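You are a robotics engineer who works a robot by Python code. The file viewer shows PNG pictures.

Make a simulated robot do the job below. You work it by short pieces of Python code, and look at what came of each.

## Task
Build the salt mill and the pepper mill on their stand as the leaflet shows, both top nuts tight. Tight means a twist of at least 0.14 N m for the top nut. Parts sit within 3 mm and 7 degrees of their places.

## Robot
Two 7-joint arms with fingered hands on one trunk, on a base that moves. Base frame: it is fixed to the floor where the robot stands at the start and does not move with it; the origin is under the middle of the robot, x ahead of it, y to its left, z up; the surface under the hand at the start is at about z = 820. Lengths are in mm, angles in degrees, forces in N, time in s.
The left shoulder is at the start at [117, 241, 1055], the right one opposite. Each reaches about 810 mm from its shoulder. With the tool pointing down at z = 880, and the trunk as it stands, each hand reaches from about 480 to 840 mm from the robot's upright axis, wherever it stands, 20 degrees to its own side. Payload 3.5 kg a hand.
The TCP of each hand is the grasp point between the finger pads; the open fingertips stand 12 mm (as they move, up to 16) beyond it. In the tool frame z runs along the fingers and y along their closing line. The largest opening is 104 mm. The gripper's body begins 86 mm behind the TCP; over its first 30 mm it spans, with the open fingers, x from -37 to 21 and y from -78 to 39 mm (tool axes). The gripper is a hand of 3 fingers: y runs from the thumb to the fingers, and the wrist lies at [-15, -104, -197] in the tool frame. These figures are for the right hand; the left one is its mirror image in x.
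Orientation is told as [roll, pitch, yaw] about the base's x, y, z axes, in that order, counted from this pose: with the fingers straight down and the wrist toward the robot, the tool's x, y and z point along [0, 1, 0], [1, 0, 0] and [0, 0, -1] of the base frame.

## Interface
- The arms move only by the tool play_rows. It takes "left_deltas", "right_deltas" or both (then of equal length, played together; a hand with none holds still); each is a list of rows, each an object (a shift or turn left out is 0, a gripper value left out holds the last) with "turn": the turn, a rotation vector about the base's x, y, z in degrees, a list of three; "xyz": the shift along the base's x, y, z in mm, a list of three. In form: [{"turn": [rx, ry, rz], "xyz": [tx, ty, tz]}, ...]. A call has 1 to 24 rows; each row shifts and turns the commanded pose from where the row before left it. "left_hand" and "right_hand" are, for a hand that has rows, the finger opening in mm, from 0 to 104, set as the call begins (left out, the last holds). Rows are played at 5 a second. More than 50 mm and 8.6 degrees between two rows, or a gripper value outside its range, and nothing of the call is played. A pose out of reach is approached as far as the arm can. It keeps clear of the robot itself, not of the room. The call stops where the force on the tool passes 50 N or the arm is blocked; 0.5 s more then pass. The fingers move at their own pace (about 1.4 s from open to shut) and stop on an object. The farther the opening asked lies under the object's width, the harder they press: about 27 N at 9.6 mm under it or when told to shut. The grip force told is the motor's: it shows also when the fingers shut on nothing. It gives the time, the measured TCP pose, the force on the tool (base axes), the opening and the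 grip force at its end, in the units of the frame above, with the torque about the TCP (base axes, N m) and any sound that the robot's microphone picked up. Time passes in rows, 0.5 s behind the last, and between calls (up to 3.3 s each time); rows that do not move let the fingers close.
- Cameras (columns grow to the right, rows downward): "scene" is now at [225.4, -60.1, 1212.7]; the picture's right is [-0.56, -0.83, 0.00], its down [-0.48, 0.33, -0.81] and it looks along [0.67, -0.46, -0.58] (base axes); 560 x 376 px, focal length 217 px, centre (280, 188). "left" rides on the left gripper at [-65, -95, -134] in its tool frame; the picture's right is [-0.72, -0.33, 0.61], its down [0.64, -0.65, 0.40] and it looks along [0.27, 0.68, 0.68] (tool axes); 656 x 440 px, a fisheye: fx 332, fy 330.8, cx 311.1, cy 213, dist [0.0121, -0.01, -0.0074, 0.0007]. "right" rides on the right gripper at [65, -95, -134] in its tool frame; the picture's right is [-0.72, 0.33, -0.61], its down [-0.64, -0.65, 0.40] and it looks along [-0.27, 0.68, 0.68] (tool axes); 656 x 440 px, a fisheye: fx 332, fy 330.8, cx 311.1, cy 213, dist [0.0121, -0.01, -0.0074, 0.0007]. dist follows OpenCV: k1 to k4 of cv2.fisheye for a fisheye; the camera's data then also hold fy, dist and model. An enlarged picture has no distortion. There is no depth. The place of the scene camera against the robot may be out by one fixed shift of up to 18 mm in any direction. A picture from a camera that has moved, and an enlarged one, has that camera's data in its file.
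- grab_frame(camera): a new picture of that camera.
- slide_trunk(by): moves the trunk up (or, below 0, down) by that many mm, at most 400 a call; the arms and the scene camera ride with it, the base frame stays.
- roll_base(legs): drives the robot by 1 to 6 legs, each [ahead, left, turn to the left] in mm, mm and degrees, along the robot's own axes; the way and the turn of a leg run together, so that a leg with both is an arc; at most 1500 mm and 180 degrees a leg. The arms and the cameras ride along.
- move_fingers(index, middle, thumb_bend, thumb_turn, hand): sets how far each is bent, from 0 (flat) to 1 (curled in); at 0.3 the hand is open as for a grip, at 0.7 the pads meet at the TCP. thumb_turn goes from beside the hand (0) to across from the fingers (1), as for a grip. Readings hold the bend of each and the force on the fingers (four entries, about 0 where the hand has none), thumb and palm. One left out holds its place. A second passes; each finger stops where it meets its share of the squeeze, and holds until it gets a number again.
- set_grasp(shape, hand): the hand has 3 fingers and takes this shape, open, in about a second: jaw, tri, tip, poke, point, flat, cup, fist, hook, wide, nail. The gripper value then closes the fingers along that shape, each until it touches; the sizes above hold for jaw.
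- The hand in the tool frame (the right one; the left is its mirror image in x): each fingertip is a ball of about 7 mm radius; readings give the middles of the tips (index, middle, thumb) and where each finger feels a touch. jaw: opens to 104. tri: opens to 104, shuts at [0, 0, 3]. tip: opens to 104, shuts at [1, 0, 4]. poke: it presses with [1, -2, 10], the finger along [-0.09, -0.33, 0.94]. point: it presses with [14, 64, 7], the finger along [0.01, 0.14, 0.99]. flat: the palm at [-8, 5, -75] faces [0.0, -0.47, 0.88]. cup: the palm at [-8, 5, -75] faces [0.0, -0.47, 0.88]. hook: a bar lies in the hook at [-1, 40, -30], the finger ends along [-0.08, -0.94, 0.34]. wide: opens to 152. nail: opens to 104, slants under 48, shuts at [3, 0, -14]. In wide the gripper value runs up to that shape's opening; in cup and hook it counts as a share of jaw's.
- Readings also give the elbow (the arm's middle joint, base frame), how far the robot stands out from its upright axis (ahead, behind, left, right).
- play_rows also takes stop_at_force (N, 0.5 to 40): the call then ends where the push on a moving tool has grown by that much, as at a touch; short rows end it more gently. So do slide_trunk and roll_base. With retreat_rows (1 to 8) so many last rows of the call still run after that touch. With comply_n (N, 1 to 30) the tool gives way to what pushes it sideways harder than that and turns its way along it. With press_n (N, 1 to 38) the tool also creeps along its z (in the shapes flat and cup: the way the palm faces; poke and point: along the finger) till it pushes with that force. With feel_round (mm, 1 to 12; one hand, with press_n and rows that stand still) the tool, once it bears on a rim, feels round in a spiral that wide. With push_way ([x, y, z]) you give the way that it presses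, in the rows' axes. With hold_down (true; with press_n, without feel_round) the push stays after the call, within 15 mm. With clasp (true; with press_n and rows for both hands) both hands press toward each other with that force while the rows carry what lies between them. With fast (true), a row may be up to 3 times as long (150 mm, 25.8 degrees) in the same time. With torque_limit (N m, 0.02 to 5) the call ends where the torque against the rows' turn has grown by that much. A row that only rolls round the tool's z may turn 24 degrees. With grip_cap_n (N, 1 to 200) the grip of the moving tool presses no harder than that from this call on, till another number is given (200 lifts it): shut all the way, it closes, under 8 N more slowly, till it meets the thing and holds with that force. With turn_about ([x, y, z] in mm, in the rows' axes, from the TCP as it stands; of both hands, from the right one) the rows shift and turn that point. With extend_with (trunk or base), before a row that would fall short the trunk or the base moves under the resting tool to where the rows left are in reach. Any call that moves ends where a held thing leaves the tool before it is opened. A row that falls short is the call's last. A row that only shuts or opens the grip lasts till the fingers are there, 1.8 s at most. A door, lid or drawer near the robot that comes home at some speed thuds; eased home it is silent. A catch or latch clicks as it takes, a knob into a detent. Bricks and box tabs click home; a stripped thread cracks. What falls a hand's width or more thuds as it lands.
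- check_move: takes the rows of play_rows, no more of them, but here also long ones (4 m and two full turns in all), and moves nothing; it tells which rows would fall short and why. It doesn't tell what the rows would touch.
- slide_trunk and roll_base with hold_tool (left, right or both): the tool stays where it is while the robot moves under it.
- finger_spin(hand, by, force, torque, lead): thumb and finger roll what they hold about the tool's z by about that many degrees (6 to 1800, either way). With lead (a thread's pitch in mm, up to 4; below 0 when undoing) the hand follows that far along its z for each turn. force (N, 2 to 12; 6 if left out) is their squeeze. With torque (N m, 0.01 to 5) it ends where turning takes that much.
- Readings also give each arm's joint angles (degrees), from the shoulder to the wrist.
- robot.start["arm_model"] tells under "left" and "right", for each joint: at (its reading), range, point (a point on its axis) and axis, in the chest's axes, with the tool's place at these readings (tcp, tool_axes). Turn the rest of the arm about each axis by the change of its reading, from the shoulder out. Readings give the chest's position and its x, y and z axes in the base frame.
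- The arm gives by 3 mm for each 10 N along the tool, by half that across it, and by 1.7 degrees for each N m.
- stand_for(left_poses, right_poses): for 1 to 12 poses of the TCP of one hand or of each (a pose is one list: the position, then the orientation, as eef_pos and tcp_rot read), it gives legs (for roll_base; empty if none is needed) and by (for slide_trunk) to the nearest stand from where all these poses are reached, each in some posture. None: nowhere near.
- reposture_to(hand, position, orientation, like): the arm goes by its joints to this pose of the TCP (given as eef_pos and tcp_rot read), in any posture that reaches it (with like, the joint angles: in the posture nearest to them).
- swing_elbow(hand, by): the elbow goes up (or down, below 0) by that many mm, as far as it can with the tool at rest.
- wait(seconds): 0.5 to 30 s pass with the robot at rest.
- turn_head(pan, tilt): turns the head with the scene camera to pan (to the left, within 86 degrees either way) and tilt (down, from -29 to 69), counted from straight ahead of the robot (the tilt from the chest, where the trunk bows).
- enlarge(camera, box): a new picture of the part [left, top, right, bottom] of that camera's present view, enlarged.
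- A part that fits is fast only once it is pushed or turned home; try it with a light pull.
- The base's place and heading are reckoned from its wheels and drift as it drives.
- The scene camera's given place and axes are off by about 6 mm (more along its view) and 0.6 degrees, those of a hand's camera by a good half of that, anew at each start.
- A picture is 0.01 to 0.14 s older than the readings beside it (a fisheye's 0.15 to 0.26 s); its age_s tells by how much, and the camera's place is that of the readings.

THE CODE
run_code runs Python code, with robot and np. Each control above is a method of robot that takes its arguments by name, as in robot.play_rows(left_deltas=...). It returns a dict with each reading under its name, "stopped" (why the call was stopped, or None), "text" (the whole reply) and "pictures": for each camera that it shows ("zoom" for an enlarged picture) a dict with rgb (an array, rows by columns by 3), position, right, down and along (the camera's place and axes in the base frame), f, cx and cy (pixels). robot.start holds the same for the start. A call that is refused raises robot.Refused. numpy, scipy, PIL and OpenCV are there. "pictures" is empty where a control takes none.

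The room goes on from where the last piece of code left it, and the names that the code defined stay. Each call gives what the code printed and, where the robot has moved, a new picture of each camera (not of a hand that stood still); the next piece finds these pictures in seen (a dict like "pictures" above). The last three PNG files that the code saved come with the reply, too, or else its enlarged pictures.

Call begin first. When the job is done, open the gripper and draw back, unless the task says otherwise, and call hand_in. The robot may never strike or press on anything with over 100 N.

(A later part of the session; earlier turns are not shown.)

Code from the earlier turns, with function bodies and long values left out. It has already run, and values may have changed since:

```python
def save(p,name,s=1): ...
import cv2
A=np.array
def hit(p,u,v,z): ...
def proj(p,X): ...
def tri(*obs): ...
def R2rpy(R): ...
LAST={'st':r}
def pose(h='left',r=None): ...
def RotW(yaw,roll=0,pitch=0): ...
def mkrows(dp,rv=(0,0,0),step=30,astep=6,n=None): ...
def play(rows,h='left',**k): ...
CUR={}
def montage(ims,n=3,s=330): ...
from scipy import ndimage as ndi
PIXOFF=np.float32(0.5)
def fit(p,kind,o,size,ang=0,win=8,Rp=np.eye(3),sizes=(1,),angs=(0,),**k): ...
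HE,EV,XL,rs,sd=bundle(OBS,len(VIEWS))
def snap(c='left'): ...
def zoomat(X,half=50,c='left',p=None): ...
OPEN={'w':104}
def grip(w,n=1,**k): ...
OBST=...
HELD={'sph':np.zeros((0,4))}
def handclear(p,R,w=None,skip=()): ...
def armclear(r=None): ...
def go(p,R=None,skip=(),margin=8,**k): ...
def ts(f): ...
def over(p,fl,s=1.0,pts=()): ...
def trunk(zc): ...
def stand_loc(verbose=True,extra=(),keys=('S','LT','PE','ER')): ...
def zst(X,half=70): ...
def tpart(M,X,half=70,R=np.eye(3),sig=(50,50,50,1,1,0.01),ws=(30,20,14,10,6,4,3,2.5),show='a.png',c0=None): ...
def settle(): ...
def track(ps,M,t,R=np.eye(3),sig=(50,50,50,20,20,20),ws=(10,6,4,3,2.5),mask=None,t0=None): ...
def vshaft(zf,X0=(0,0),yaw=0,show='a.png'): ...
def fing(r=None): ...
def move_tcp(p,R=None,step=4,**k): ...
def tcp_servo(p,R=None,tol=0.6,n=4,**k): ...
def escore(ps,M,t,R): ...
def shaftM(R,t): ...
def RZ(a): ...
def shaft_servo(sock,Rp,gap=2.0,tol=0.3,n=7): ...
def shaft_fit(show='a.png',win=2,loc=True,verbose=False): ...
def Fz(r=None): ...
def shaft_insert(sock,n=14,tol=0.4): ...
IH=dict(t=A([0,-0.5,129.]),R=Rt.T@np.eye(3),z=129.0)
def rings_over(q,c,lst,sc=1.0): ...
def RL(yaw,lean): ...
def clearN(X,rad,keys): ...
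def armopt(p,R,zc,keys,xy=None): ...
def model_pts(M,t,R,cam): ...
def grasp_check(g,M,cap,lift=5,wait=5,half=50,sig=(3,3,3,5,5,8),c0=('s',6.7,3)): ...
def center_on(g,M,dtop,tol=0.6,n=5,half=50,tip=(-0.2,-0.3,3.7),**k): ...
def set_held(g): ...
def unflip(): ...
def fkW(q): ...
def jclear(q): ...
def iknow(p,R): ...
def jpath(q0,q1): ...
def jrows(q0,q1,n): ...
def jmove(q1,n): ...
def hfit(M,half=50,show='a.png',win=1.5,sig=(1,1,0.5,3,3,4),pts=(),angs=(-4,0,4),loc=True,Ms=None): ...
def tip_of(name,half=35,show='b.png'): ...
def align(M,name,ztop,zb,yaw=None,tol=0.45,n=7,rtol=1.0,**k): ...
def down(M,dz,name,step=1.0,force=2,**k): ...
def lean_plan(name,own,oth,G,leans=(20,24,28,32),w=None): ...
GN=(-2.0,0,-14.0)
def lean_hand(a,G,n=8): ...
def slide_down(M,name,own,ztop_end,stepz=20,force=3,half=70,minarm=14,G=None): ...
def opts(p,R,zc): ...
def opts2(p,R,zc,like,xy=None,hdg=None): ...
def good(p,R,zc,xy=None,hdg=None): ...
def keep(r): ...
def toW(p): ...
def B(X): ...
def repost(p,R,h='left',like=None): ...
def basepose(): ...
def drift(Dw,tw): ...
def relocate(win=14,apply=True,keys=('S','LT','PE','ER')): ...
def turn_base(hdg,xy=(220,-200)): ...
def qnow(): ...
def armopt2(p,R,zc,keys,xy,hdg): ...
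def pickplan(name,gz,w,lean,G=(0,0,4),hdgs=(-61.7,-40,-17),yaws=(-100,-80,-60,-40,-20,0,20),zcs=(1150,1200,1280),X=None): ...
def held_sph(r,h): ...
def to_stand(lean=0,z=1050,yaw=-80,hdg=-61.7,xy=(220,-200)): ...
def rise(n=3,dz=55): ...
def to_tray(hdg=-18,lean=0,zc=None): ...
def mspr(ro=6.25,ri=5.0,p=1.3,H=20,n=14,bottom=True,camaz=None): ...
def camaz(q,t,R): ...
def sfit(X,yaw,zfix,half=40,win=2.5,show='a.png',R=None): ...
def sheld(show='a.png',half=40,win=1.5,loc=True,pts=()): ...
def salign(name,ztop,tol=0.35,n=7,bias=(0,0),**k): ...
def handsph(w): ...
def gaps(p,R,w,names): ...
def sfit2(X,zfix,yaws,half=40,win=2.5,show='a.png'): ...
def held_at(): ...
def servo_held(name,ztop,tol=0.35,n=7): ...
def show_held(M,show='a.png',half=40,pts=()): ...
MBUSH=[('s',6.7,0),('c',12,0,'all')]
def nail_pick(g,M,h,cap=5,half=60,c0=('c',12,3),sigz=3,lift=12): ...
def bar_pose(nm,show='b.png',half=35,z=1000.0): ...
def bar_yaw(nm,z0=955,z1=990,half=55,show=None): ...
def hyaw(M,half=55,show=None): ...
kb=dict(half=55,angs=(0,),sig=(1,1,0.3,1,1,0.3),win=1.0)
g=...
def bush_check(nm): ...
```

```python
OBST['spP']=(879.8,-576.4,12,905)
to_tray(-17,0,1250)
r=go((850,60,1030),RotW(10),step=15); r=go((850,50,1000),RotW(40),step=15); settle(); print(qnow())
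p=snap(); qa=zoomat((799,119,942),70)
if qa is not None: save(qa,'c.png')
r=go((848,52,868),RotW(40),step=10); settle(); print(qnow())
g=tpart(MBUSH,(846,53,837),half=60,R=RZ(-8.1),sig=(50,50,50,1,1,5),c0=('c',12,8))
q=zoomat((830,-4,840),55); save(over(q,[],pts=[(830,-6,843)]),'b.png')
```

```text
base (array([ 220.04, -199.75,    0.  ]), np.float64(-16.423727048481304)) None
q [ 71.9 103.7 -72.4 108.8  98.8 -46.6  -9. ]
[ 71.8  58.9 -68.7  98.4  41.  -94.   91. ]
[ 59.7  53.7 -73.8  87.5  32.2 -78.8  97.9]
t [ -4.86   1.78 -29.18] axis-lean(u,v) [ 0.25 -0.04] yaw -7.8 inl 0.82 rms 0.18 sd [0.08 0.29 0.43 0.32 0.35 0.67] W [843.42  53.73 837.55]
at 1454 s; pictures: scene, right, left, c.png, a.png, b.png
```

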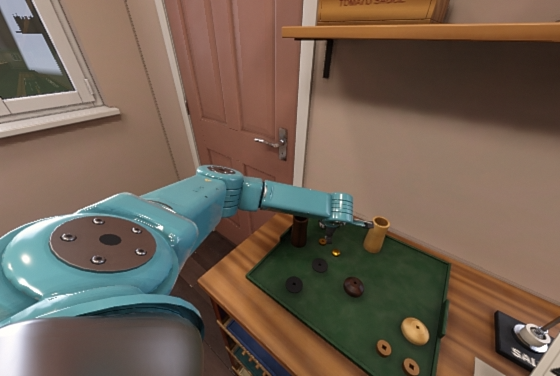

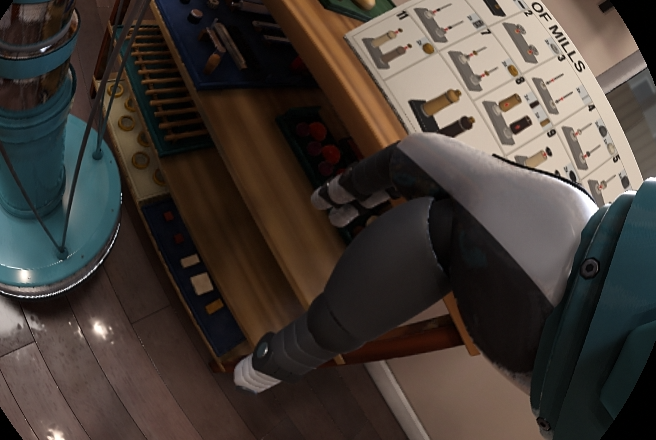

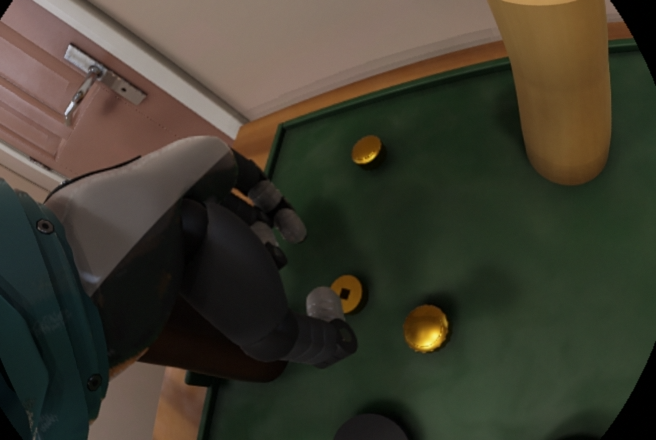

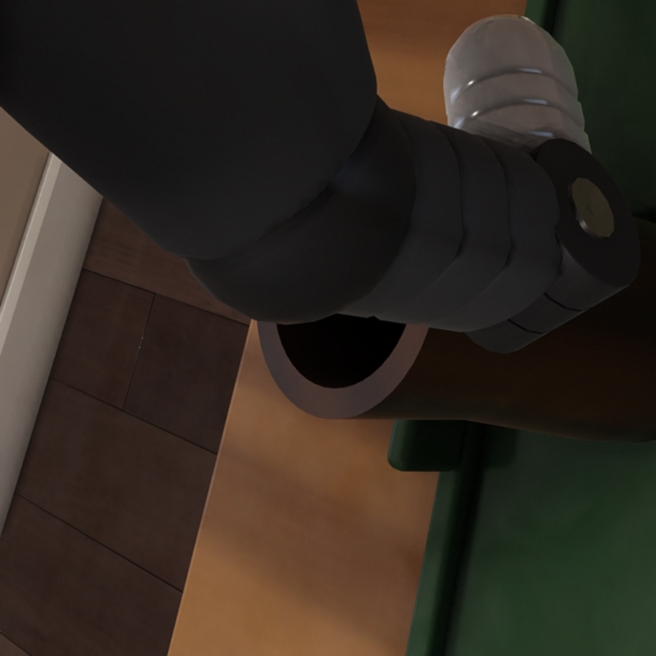

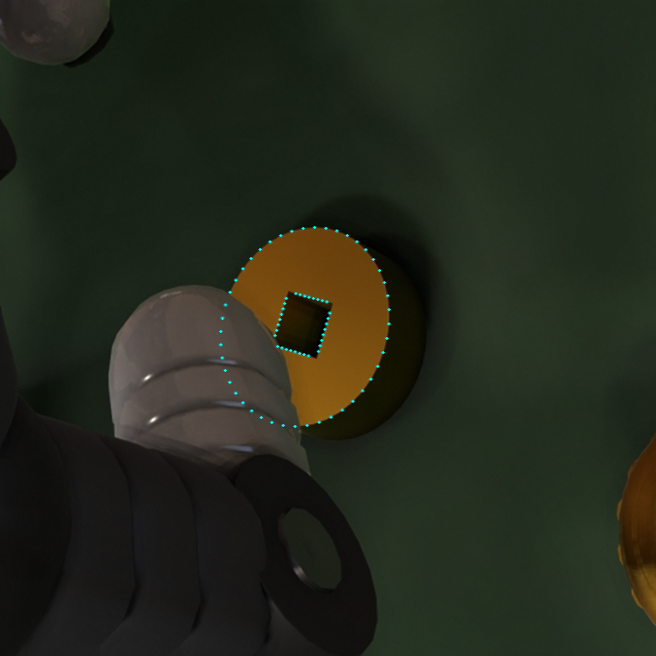

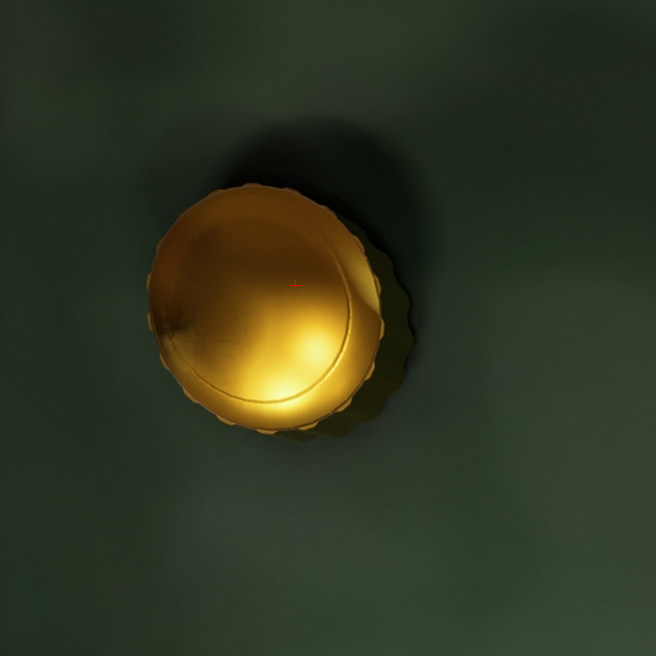

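```python
OBST['bodyD']=(798.5,121,27,943); OBST['nut1']=(827.5,-3.5,12.5,845)
print(gaps(g['W']*A([1,1,0])+A([0,0,835])-RotW(40)@A(GN),RotW(40),35,('bodyD','nut1','disc2')))
g=nail_pick(g,MBUSH,9.5)
```

```text
{'bodyD': 15.5, 'nut1': 12.0, 'disc2': 13.7}
  off [ -5.76   3.56 -41.47]
t [ 1.67 -1.62 10.88] axis-lean(u,v) [0.02 0.02] yaw -7.0 inl 0.95 rms 0.28 sd [0.06 0.19 0.21 0.18 0.19 0.68] W [845.75  54.17 836.7 ]
  off [ 0.78  0.15 -1.42]
t [ 1.57 -1.85 11.9 ] axis-lean(u,v) [0.03 0.04] yaw -7.4 inl 0.95 rms 0.29 sd [0.06 0.19 0.21 0.18 0.18 0.68] W [844.68  53.76 836.86]
  off [ 0.68 -0.08 -0.4 ]
t [ 0.13 -1.45 11.83] axis-lean(u,v) [-0.03  0.04] yaw -7.1 inl 0.95 rms 0.28 sd [0.06 0.19 0.22 0.18 0.19 0.67] W [844.97  53.83 837.83]
  off [-0.75  0.32 -0.47]
t [ 0.88 -2.53 11.87] axis-lean(u,v) [-0.01  0.04] yaw -6.8 inl 0.94 rms 0.29 sd [0.06 0.19 0.21 0.18 0.18 0.68] W [843.62  53.91 837.6 ]
  off [-0.   -0.76 -0.42]
t [ 0.32 -1.32 12.84] axis-lean(u,v) [-0.06 -0.02] yaw -7.2 inl 0.94 rms 0.27 sd [0.06 0.19 0.21 0.18 0.18 0.68] W [845.47  54.28 838.56]
  off [-0.56  0.46  0.55]
w 34.8 gf 0.1 [[-2.0, 24.8, -13.5], [9.1, -3.8, -47.1], [-0.6, -24.9, -14.6]] [0.1, 0.0, 0.0, 0.0, 0.1, 0.0] F [-0.89  0.25 -0.3 ]
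!! stopped in row 8 (left hand): the force on the tool changed by as much as was asked; the commanded pose now lies on the row's line, as far along as the tool got []
[844.05  56.24 822.3 ] [-0.06 -0.58  0.6 ]
w 35.6 gf 0.1 [[-1.9, 25.8, -14.1], [9.1, -3.8, -47.1], [-0.6, -24.9, -14.6]] [0.6, 0.0, 0.1, 0.0, 0.1, 0.1] F [-0.06 -0.58  0.6 ]
t [ 2.23  1.22 16.01] axis-lean(u,v) [0.04 0.01] yaw -7.1 inl 0.25 rms 0.42 sd [0.16 0.47 0.5  0.48 0.39 1.25] W [846.01  55.9  836.84]
  in tool [ -0.47   2.46 -16.02]
w 19.8 gf 5.0 [[-2.6, 17.2, -14.2], [8.1, -3.0, -56.6], [-2.5, -17.8, -15.7]] [8.2, 0.0, 0.0, 0.0, 5.6, 0.0] F [ 0.12 -0.5   2.7 ]
w 19.0 gf 5.1 [[-2.1, 16.2, -14.2], [9.6, -3.8, -56.8], [-2.6, -18.1, -14.8]] [5.2, 0.0, 0.1, 0.1, 5.1, 0.1] F [ 0.3  -0.41 -0.6 ]
t [ 0.38 -1.03 16.02] axis-lean(u,v) [0.45 1.34] yaw -6.3 inl 0.81 rms 0.34 sd [0.07 0.22 0.24 0.19 0.25 0.73] W [844.55  53.74 846.78]
w 19.0 gf 5.0 [[-2.1, 16.2, -14.2], [9.6, -3.8, -56.8], [-2.6, -18.1, -14.8]] [5.0, 0.0, 0.0, 0.0, 5.2, 0.0] F [ 1.02 -0.3  -0.1 ]
t [ 0.35 -1.09 16.05] axis-lean(u,v) [0.38 1.26] yaw -6.7 inl 0.78 rms 0.32 sd [0.06 0.21 0.23 0.2  0.25 0.69] W [844.42  53.64 846.71]
at 1475 s; pictures: scene, left, b.png, a.png
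```

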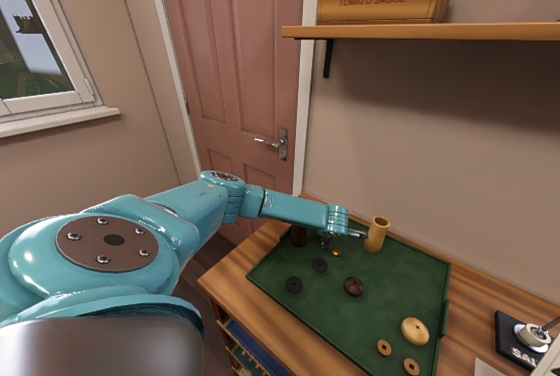

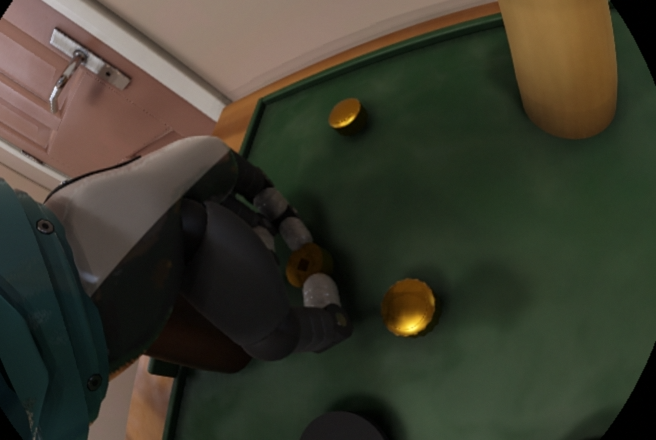

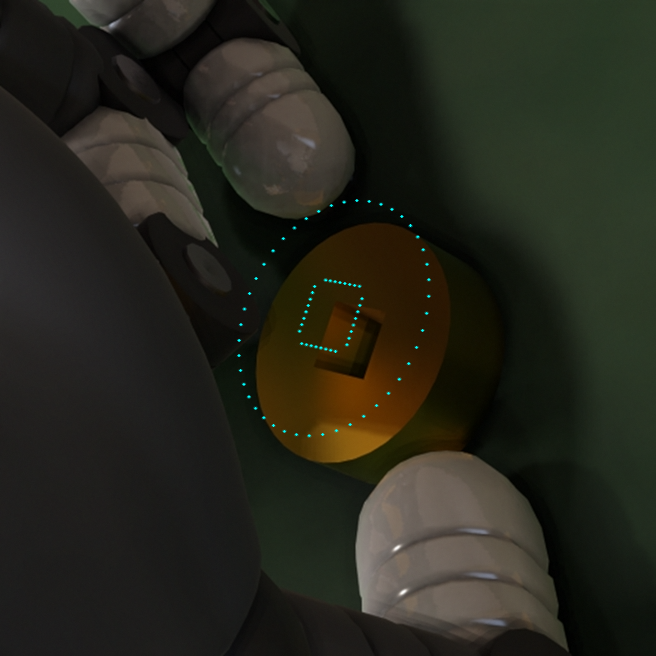

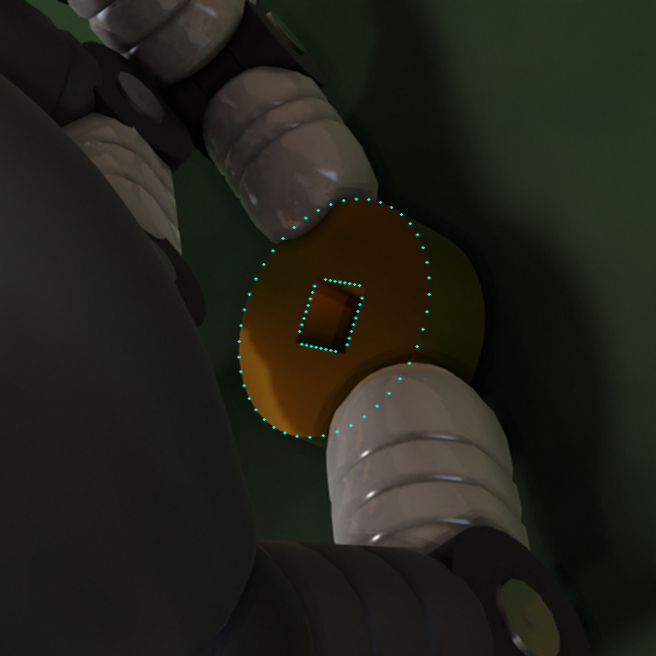

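```python
set_held(g); OBST.pop('bush2'); held_sph(12,9.5)
r=go(pose()[0]+A([4,-4,40]),step=8,margin=0); r=go(pose()[0]+A([5,-5,100]),step=10,margin=0)
to_stand(0,yaw=-60)
r=go((870,-400,1045),RL(-45,0),step=18); r=trunk(1190); settle(); stand_loc(); print(qnow(),armclear())
az,s,d,pk=bar_yaw('salt',show='b.png')
g=hfit(MBUSH,half=55,loc=False); print(ts(g),IH['t']); yh=hyaw(MBUSH); print(yh,yh-R2rpy(CUR['Rt'])[2])
for z,lean in ((1012,0),(995,0),(987,0),(987,10),(979,10),(979,23),(940,23),(895,23)):
    R=RL(-42,lean); print(z,lean,handclear(A([*XL['salt'][:2],z+14])-R@A(GN),R,skip=('shS','spS','rS')))
```

```text
q [ 69.6 115.2 -74.6 120.1  88.7 -41.1  11.2]
base (array([ 222.36, -202.65,    0.  ]), np.float64(-62.22372704848131)) None
relocate ['S', 'LT', 'PE', 'ER'] seen-true [ 0.   -0.25  0.  ] fix [-0.12  0.03  0.02]
loc ['S', 'LT', 'PE', 'ER'] dx [-0.19  0.37 -0.63  0.02 -0.01 -0.02] maxres 0.21 TCP [ 836.63 -264.62 1048.84] [ -0.21  -0.05 -60.33]
w 18.8 gf 5.2 [[-2.1, 16.2, -14.2], [9.6, -3.8, -56.8], [-2.6, -18.1, -14.8]] [5.0, 0.0, 0.0, 0.0, 4.9, 0.0] F [0.06 0.58 0.2 ]
loc ['S', 'LT', 'PE', 'ER'] dx [-0.24 -0.42 -0.31  0.07  0.04  0.06] maxres 0.29 TCP [ 868.86 -397.55 1045.12] [ -0.16   0.14 -45.02]
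[ 70.5  88.  -51.6 110.3  69.4 -71.9  41. ] (np.float64(123.43520658828234), 'shelf')
salt az 146.4 [(np.float64(-3.75), np.float64(9.22)), (np.float64(-0.75), np.float64(2.23)), (np.float64(-0.3), np.float64(1.71)), (np.float64(4.15), np.float64(11.0))]
t [ 868.37 -397.61 1060.78] axis-lean(u,v) [3.45 2.38] yaw -91.6 inl 0.77 rms 0.35 sd [0.19 0.04 0.2  0.23 0.17 0.65] [ -0.44  -0.35 -15.66]
yaw scan -91.62609342756515 [6.82 7.07 7.21 7.44 7.64 7.8  7.88 7.89 7.85 7.83 7.74 7.55 7.26 6.88 6.52 6.13 5.86]
-92.62609342756515 -47.60821356019475
1012 0 (np.float64(38.844634150247344), 'leaf')
995 0 (np.float64(22.80556184789628), 'leaf')
987 0 (np.float64(15.510976944679307), 'leaf')
987 10 (np.float64(31.727599551289543), 'leaf')
979 10 (np.float64(25.43339212864855), 'leaf')
979 23 (np.float64(45.06815422729976), 'leaf')
940 23 (np.float64(28.781606668467127), 'leaf')
895 23 (np.float64(39.40080773808373), 'leaf')
at 1492 s; pictures: scene, right, left, b.png, a.png
```

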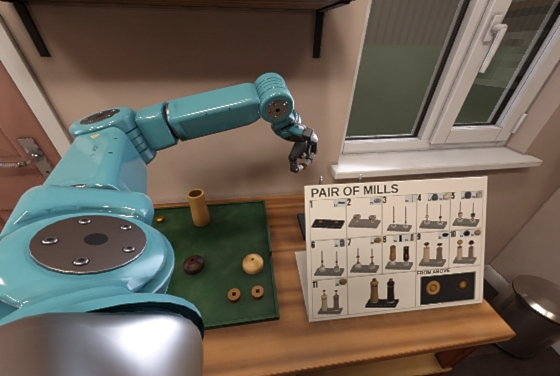

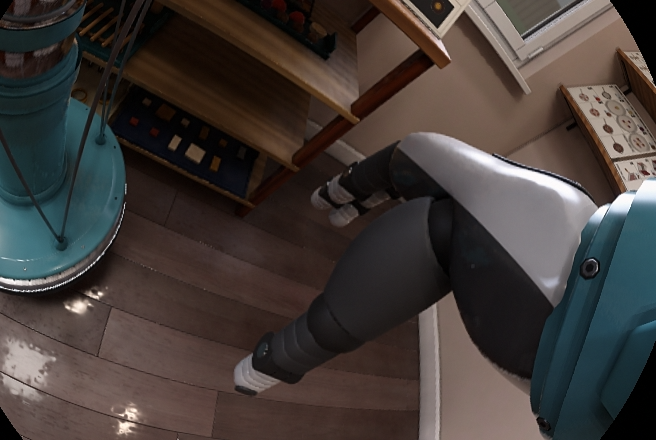

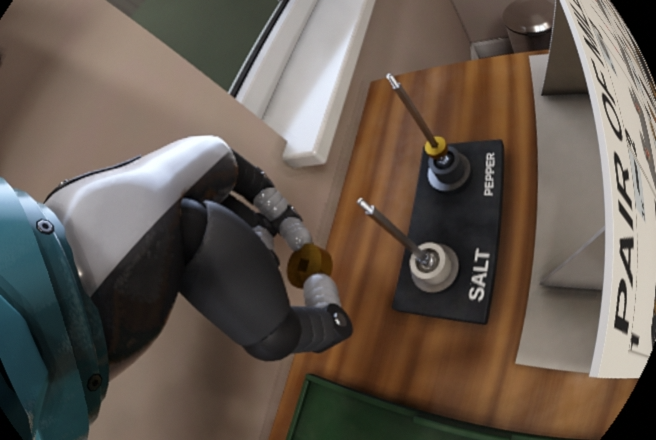

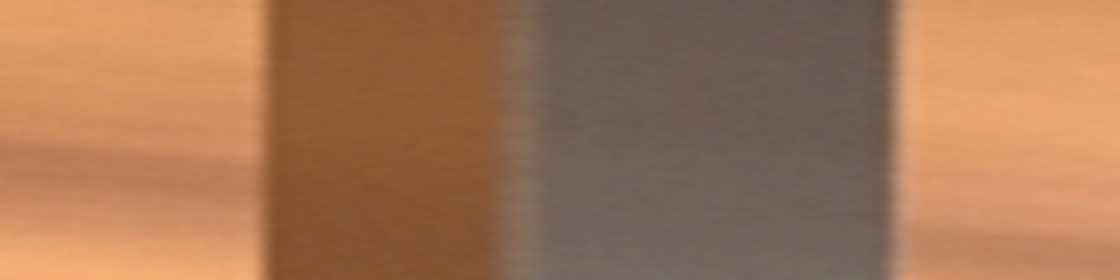

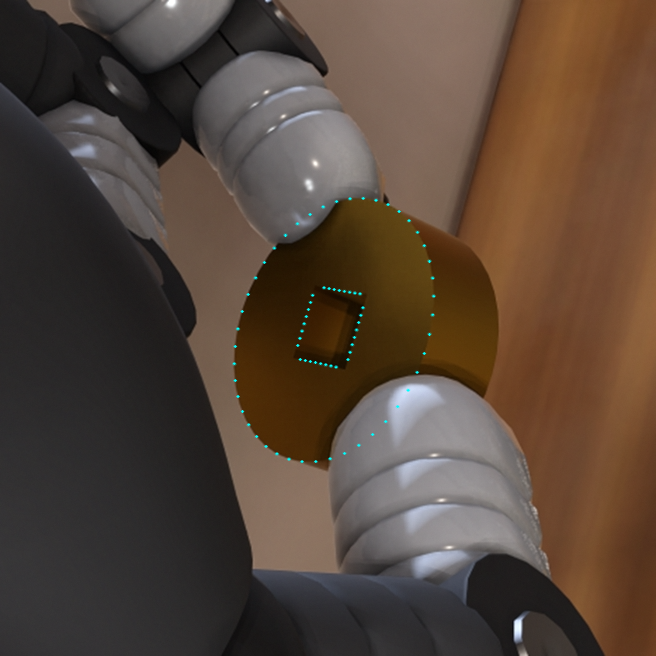

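```python
R=RL(-41.8,-1.5); tgt=A([*XL['salt'][:2],1045])-R@IH['t']
r=go(tgt,R,step=8,skip=('shS',))
kb=dict(half=55,angs=(0,),sig=(1,1,0.3,2,2,0.3),win=1.0)
g=align(MBUSH,'salt',1028.5,9.5,yaw=1,n=8,rtol=6,**kb); print(R2rpy(CUR['Rt']),IH['t'],handclear(CUR['pt'],CUR['Rt'],skip=('shS','spS','rS')))
g=down(MBUSH,15,'salt',**kb,show='b.png')
if not LAST['st']['stopped'] and abs(Fz()[2])<1.6:
    g=align(MBUSH,'salt',g['t'][2],9.5,yaw=1,n=6,rtol=6,tol=0.35,**kb,show='c.png')
```

```text
bottom err [ 1.32 -0.07 17.65] rot [ 1.24 -1.96 -0.48] inl 0.73 F [-0.25  0.55 -0.4 ]
  bottom err [0.36 0.28 0.38] rot [ 1.47 -2.05 -0.44] inl 0.73 F [-0.17  0.14 -0.3 ]
  bottom err [-0.5   0.11 -0.49] rot [ 1.33 -2.17 -0.47] inl 0.72 F [ 0.44 -0.24 -0.6 ]
  bottom err [-0.5   0.05 -0.35] rot [ 1.25 -2.18 -0.5 ] inl 0.79 F [ 0.06  0.58 -1.2 ]
  bottom err [0.25 0.3  0.45] rot [ 1.42 -2.08 -0.47] inl 0.73 F [-0.74  0.65 -0.3 ]
[  1.86  -0.02 -41.94] [ -0.39  -0.38 -15.6 ] (np.float64(37.12584548902623), 'leaf')
  top [   0.56   -0.63 1012.89] lean [2.04 1.65] yaw -88.5 inl 0.76 F [ 0.06 -0.85 -0.4 ] in hand [ -0.32  -0.28 -15.51]
  bottom err [ 0.36 -1.    0.02] rot [ 1.62 -2.08 -0.43] inl 0.76 F [-1.01 -0.68 -0.6 ]
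  bottom err [ 0.32  0.01 -0.05] rot [ 1.44 -2.11 -0.47] inl 0.77 F [ 0.75 -0.2  -0.5 ]
at 1506 s; pictures: scene, left, a.png, b.png, c.png
```

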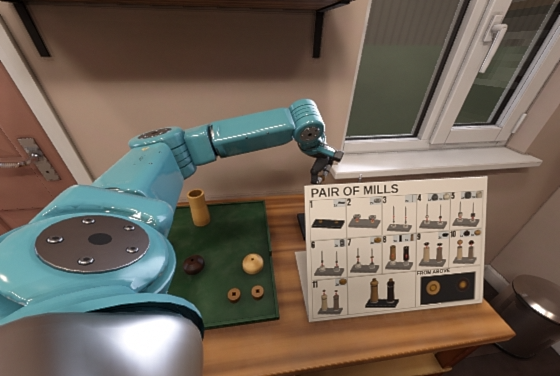

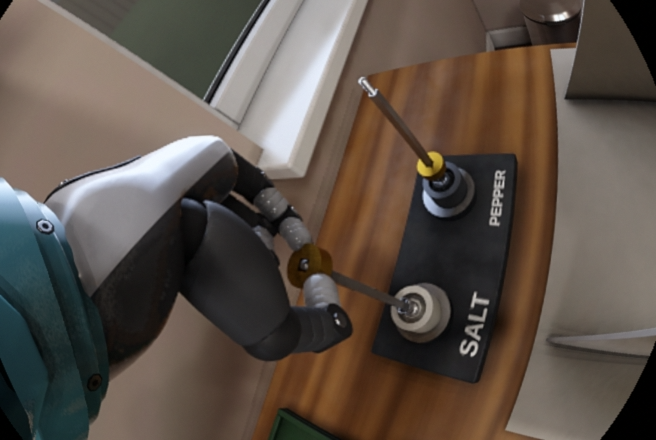

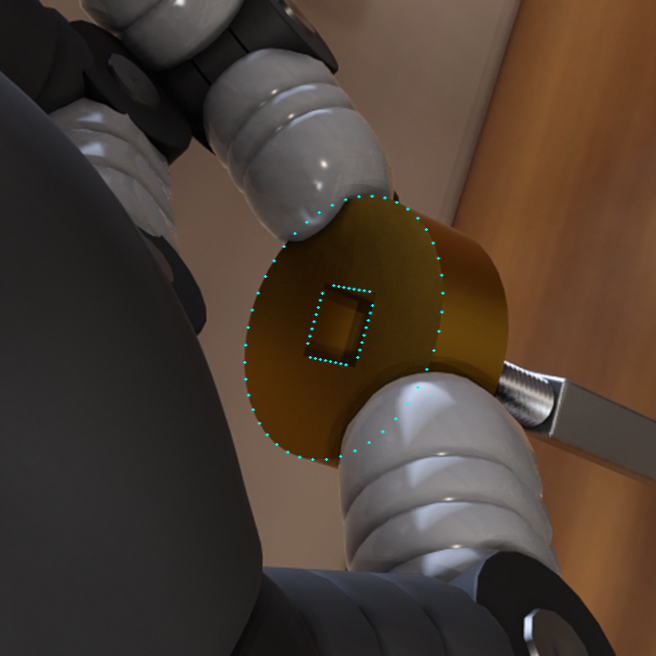

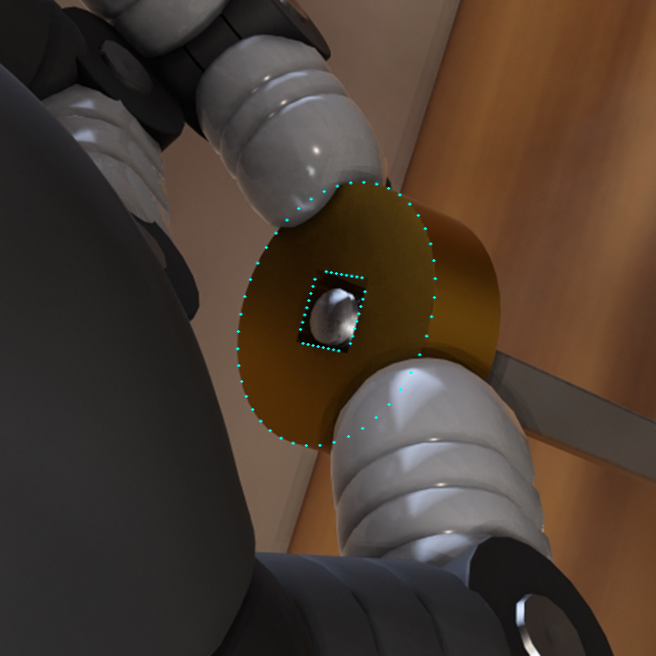

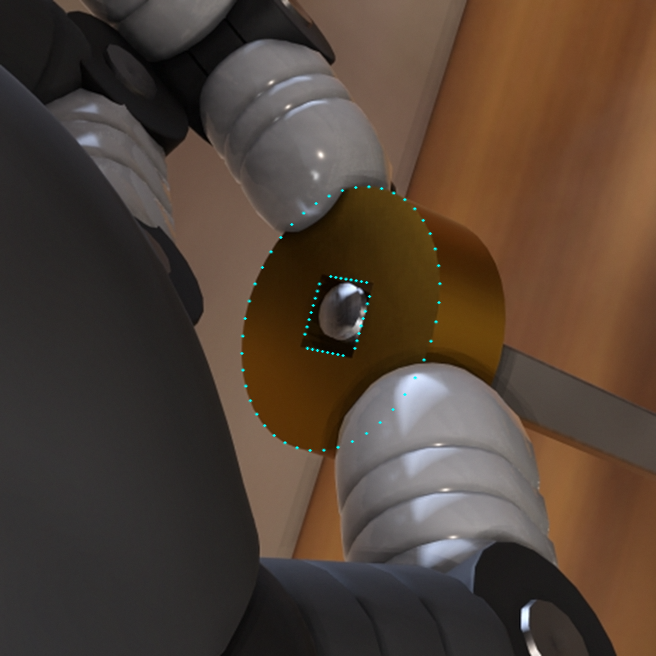

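```python
g=down(MBUSH,10.5,'salt',**kb,show='b.png'); print(handclear(CUR['pt'],CUR['Rt'],skip=('shS','spS','rS')))
if g['t'][2]<1004 and abs(Fz()[2])<1.6:
    r=lean_hand(10,GN,n=4); fing()
    r=play(mkrows((0,0,-8),step=1),stop_at_force=2); settle(); stand_loc(False)
    r=lean_hand(17,GN,n=6); r=lean_hand(-2,GN,n=2); fing(); print(R2rpy(CUR['Rt']),CUR['pt']+CUR['Rt']@IH['t'],qnow(),armclear())
    save(zst(CUR['pt']+CUR['Rt']@IH['t'],60),'c.png')
```

```text
top [   0.69   -0.08 1002.59] lean [2.15 1.69] yaw -88.5 inl 0.63 F [-0.17  0.14 -0.2 ] in hand [ -0.36  -0.4  -15.59]
(np.float64(12.362253351627011), 'leaf')
w 18.8 gf 5.0 [[-2.1, 16.2, -14.2], [9.6, -3.8, -56.8], [-2.6, -18.1, -14.8]] [5.0, 0.1, 0.0, 0.0, 4.9, 0.1] F [ 0.18  0.08 -1.1 ]
w 18.9 gf 5.1 [[-2.1, 16.2, -14.2], [9.6, -3.8, -56.8], [-2.6, -18.1, -14.8]] [5.5, 0.0, 0.0, 0.0, 5.4, 0.0] F [ 0.6  -0.82  0.6 ]
[-23.36   0.13 -41.97] [ 879.16 -455.76  993.78] [ 56.8  83.  -51.2  96.6  81.  -45.8  41.8] (np.float64(98.775358148961), 'leaf')
at 1517 s; pictures: scene, left, b.png, c.png
```

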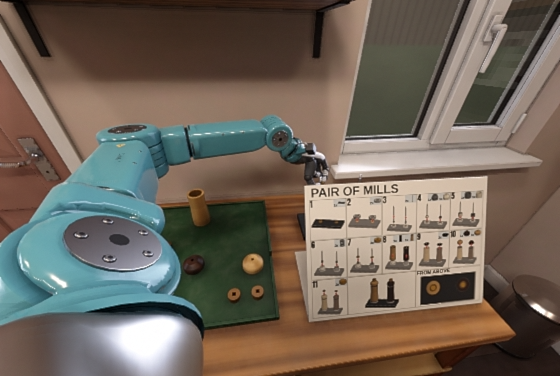

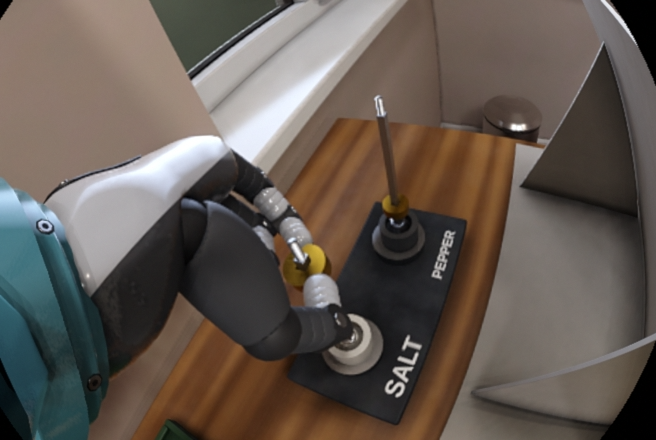

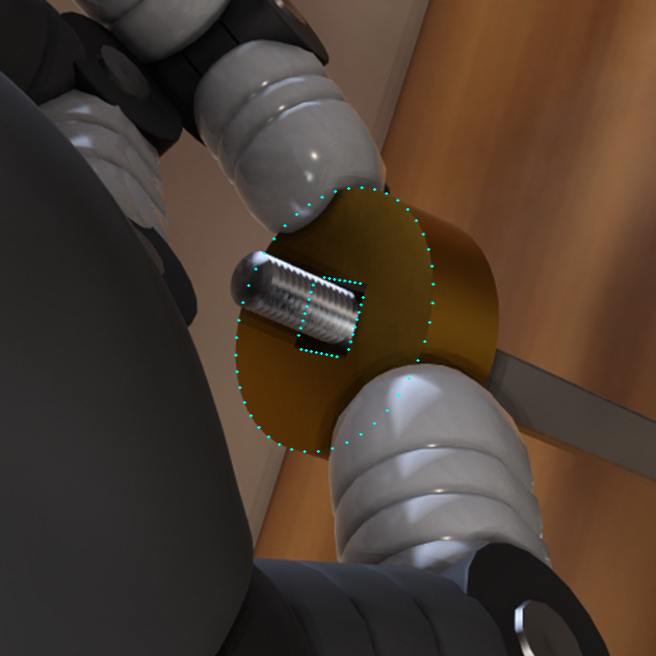

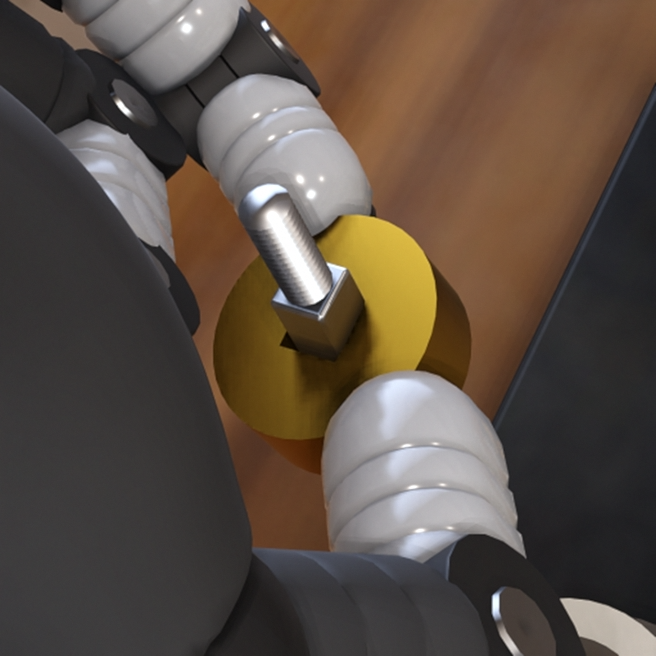

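```python
OBST.pop('spS'); slide_down(MBUSH,'salt','shS',908,stepz=18,force=2.5,minarm=12); print(qnow())
t=CUR['pt']+CUR['Rt']@IH['t']; print(t); OBST['spS']=(878.8,-456.3,12,905)
if t[2]<915:
    r=grip(35,4); settle(); HELD['sph']=np.zeros((0,4))
    rise(3,53)
    r=go((865,-380,1050),RL(-70,0),step=15); settle(); stand_loc()
    save(montage([bush_check('salt'),bush_check('pep')],2,600),'a.png')
```

```text
part [ -0.56   0.01 975.68] F [-0.6   0.82  0.7 ] w 18.9 arm 91 leaf hand 34 leaf elb [ 757.55  -64.86 1159.4 ]
  part [ -0.38   0.35 957.73] F [-0.45  0.01 -0.3 ] w 18.9 arm 86 leaf hand 29 leaf elb [ 755.75  -66.45 1156.1 ]
  part [ -0.01   0.04 939.13] F [0.53 1.01 0.1 ] w 18.9 arm 84 leaf hand 29 leaf elb [ 755.75  -67.88 1147.9 ]
  part [ -0.26   0.48 920.53] F [ 0.08  1.03 -1.  ] w 18.9 arm 84 leaf hand 34 leaf elb [ 757.73  -69.07 1146.1 ]
  part [  0.43  -0.31 908.63] F [0.06 0.58 0.9 ] w 18.9 arm 85 leaf hand 41 leaf elb [ 756.01  -70.85 1139.7 ]
[ 48.7  78.9 -55.3  91.9  76.5 -33.8  42. ]
[ 879.2  -456.62  908.63]
[ 875.13 -461.73  945.8 ] [-0.95  1.1  -0.1 ] (np.float64(87.81122081775558), 'leaf') [ 52.5  81.8 -51.8  95.3  79.2 -41.1  42. ]
[ 874.31 -460.68  999.3 ] [-0.27  0.1   0.2 ] (np.float64(107.71275716266285), 'leaf') [ 57.1  82.8 -47.8  96.9  81.5 -49.6  41.6]
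[ 874.91 -460.07 1051.3 ] [ 0.57 -0.29  0.8 ] (np.float64(133.62017133039535), 'shelf') [ 62.6  82.1 -43.5  96.5  83.1 -59.3  40.9]
loc ['S', 'LT', 'PE', 'ER'] dx [ 0.86 -0.17 -0.58  0.09  0.12  0.08] maxres 0.32 TCP [ 866.25 -381.38 1051.22] [  0.16  -0.18 -69.76]
salt t [ 879.06 -456.57  903.84] axis-lean(u,v) [-0.36  0.62] yaw 0.0 inl 0.78 rms 0.28 sd [0.16 0.22 0.44 0.38 0.37 0.01]
pep t [ 879.37 -576.82  904.35] axis-lean(u,v) [0.02 0.19] yaw 0.0 inl 0.69 rms 0.26 sd [0.14 0.34 0.36 0.31 0.37 0.01]
at 1542 s; pictures: scene, left, a.png
```

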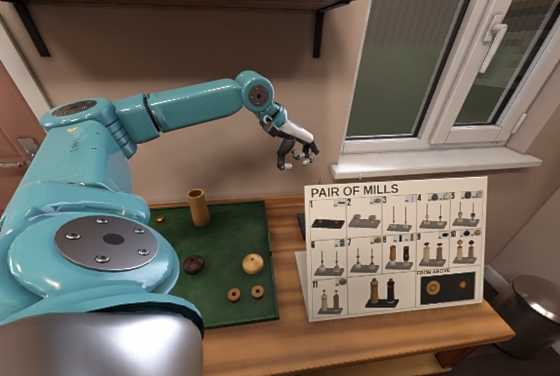

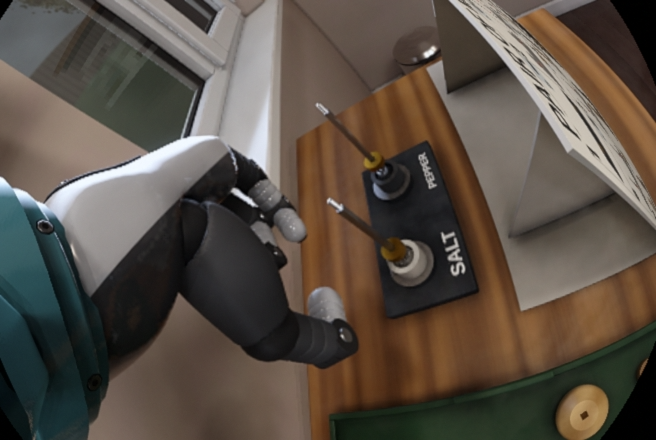

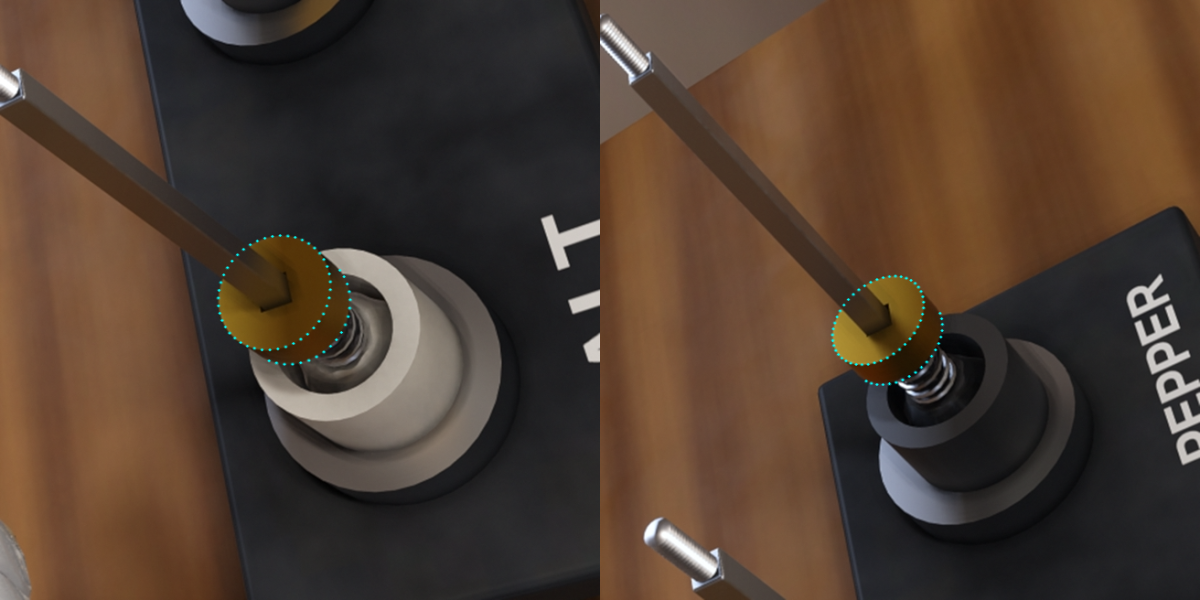

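```python
r=keep(robot.set_grasp(shape='tip',hand='left')); OPEN['shape']='tip'; r=grip(70,5,grip_cap_n=12)
to_tray(-20,0,1240)
r=go((850,-20,1000),RL(-25,0),step=15); settle(); print(qnow()); pA=snap(); qA=zoomat((936,-81,890),130); save(qA,'a.png')
r=go((900,-40,1020),RL(-15,22),step=12); settle(); print(qnow()); pB=snap(); qB=zoomat((936,-81,890),110); save(qB,'b.png')
```

```text
base (array([ 224.23, -204.79,    0.  ]), np.float64(-19.60294318453151)) None
q [ 62.6 104.5 -62.1 108.5 102.4 -46.7 -10. ]
[ 63.4  70.2 -56.9 102.   64.8 -60.7  26.4]
[ 63.6  63.4 -51.2  83.2  81.3 -55.6  24.5]
at 1556 s; pictures: scene, right, left, a.png, b.png
```

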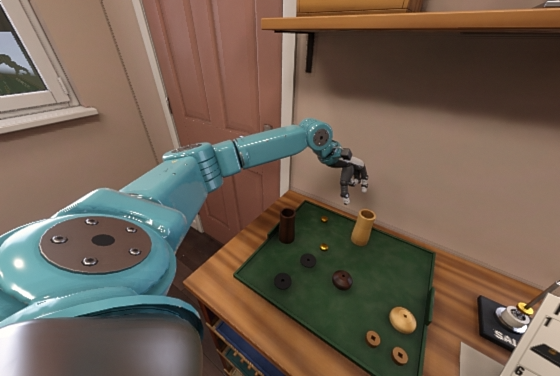

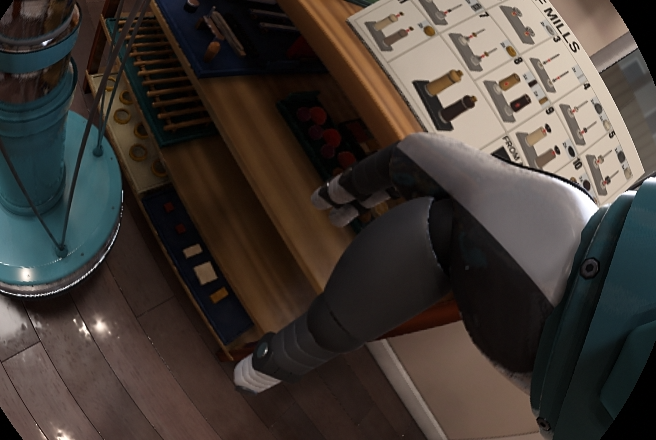

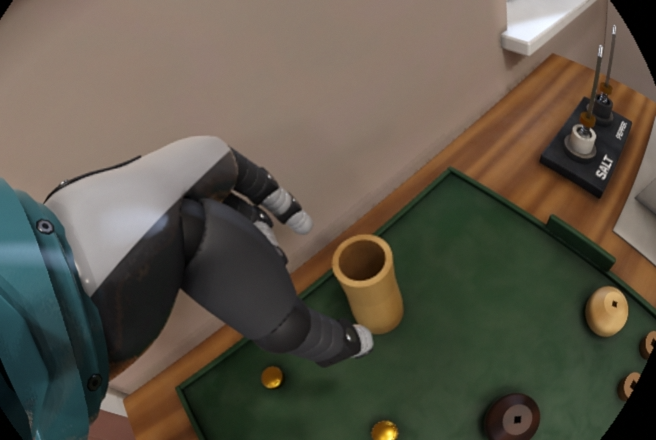

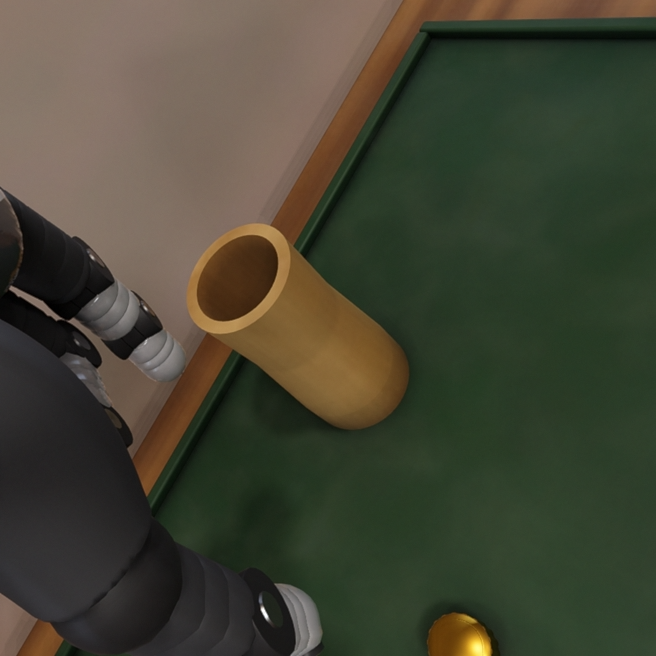

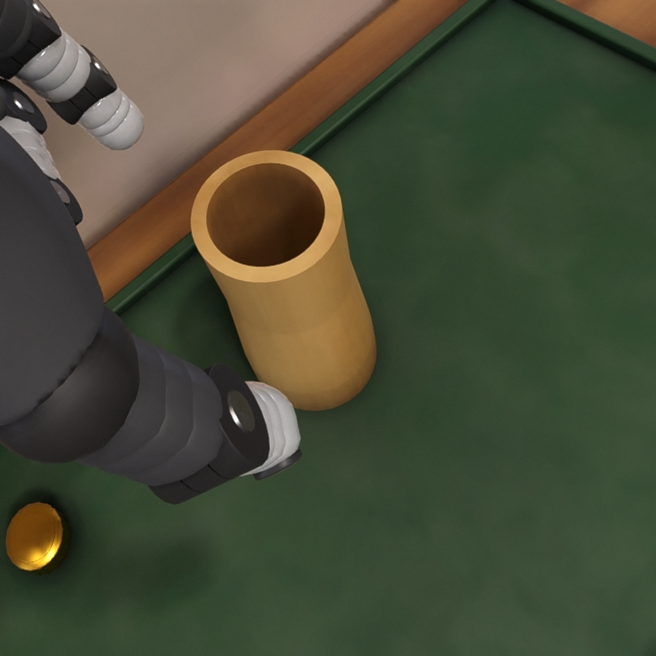

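```python
T,res=tri((qA,239,278),(qB,267,215)); print(T,res)
for q_ in (qA,qB):
    fo=fit(q_,'c',T,25,win=3,sizes=(0.95,1,1.05)); fi=fit(q_,'c',T,19.7,win=3,sizes=(0.95,1,1.05)); print(fo['c'],fo['size'],fo['inl'],fi['c'],fi['size'],fi['inl'])
def profile(q_,c,zs):
    cam=A(q_['position']); out=[]
    for z in zs:
        X=A([c[0],c[1],z]); d=cam-X; D=np.hypot(d[0],d[1]); az=np.arctan2(d[1],d[0]); row=[]
        for sg in (1,-1):
            rs=np.arange(20,31,0.05); a=az+sg*np.arccos(rs/D); P=X+np.c_[rs*np.cos(a),rs*np.sin(a),0*rs]; uv=proj(q_,P).astype(np.float32)-PIXOFF
            I=cv2.remap(q_['rgb'],uv[None,:,0],uv[None,:,1],cv2.INTER_CUBIC)[0].astype(float); v=I[:,0]-I[:,2]; dd=ndi.gaussian_filter1d(v,4,order=1); row.append(rs[dd.argmin()])
        out.append((z,*row))
    return A(out)
fo=fit(qA,'c',T,25,win=3,sizes=(0.95,1,1.05))
print(profile(qA,fo['c'],np.arange(830,945,6)))
Pb=A([hit(qA,u,v,827.6) for u,v in ((408,365),(406,392),(392,413),(372,426),(348,429))]); print(np.hypot(*(Pb-fo['c'])[:,:2].T))
```

```text
[935.5  -81.58 939.88] [0.1, 0.1]
[937.2  -81.47 939.88] 25.21405391394631 0.65625 [937.24 -81.5  939.88] 19.717244252700176 0.6458333333333334
[936.8  -81.42 939.88] 25.19442701280036 0.84375 [936.8  -81.4  939.88] 19.703742835804565 0.90625
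[[830.    27.2   27.35]
 [836.    27.25  27.25]
 [842.    27.2   27.45]
 [848.    27.2   27.2 ]
 [854.    26.8   27.  ]
 [860.    26.4   26.7 ]
 [866.    26.05  26.4 ]
 [872.    25.7   25.9 ]
 [878.    25.25  25.5 ]
 [884.    24.85  25.05]
 [890.    24.65  24.45]
 [896.    24.    24.35]
 [902.    24.25  24.3 ]
 [908.    24.35  24.5 ]
 [914.    24.5   24.55]
 [920.    24.75  21.6 ]
 [926.    24.75  21.4 ]
 [932.    30.4   24.1 ]
 [938.    25.2   25.2 ]
 [944.    24.9   24.75]]
[27.55 28.56 28.66 28.41 27.58]
at 1556 s; pictures: none, as the robot has not moved
```

```python
def mbody(h,bot=True):
    return [('c',25.0,0,'all'),('c',19.55,0,'all'),('sil',24.9,-4,24.1,-40),('sil',24.4,-52,26.8,-90),('sil',27,-95,27,-h+1)]+([('c',27,-h,'near',65)] if bot else [])
for h in (108,110,111,112,113,114,116):
    gs=[track(q_,mbody(h),A([936.5,-81.4,941.5]),np.eye(3),sig=(5,5,5,0.01,0.01,0.01),ws=(10,6,4,2.5)) for q_ in (qA,qB)]
    print(h,[(g['t'].round(1),round(g['inl'],2),round(g['rms'],2)) for g in gs])
g=track(qA,mbody(112),A([936.5,-81.4,941.5]),np.eye(3),sig=(5,5,5,0.01,0.01,0.01),ws=(10,6,4,2.5)); save(over(qA,[g],1.5),'a.png')
```

```text
108 [(array([935.4, -81.1, 941.7]), np.float64(0.91), 0.15), (array([935.8, -80.9, 941.6]), np.float64(0.91), 0.22)]
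110 [(array([935.3, -81. , 941.8]), np.float64(0.9), 0.18), (array([935.8, -80.9, 941.6]), np.float64(0.92), 0.23)]
111 [(array([935.3, -81. , 941.8]), np.float64(0.91), 0.18), (array([935.8, -80.9, 941.7]), np.float64(0.92), 0.23)]
112 [(array([935.2, -81. , 941.9]), np.float64(0.94), 0.2), (array([935.8, -80.9, 941.7]), np.float64(0.95), 0.25)]
113 [(array([935.4, -81.1, 941.7]), np.float64(0.99), 0.16), (array([935.9, -80.9, 941.6]), np.float64(0.97), 0.21)]
114 [(array([935.9, -81.2, 941.2]), np.float64(0.99), 0.23), (array([936.1, -81. , 941.3]), np.float64(0.97), 0.23)]
116 [(array([935.7, -81.1, 941.4]), np.float64(0.9), 0.16), (array([936. , -81. , 941.4]), np.float64(0.9), 0.2)]
at 1556 s; pictures: a.png
```

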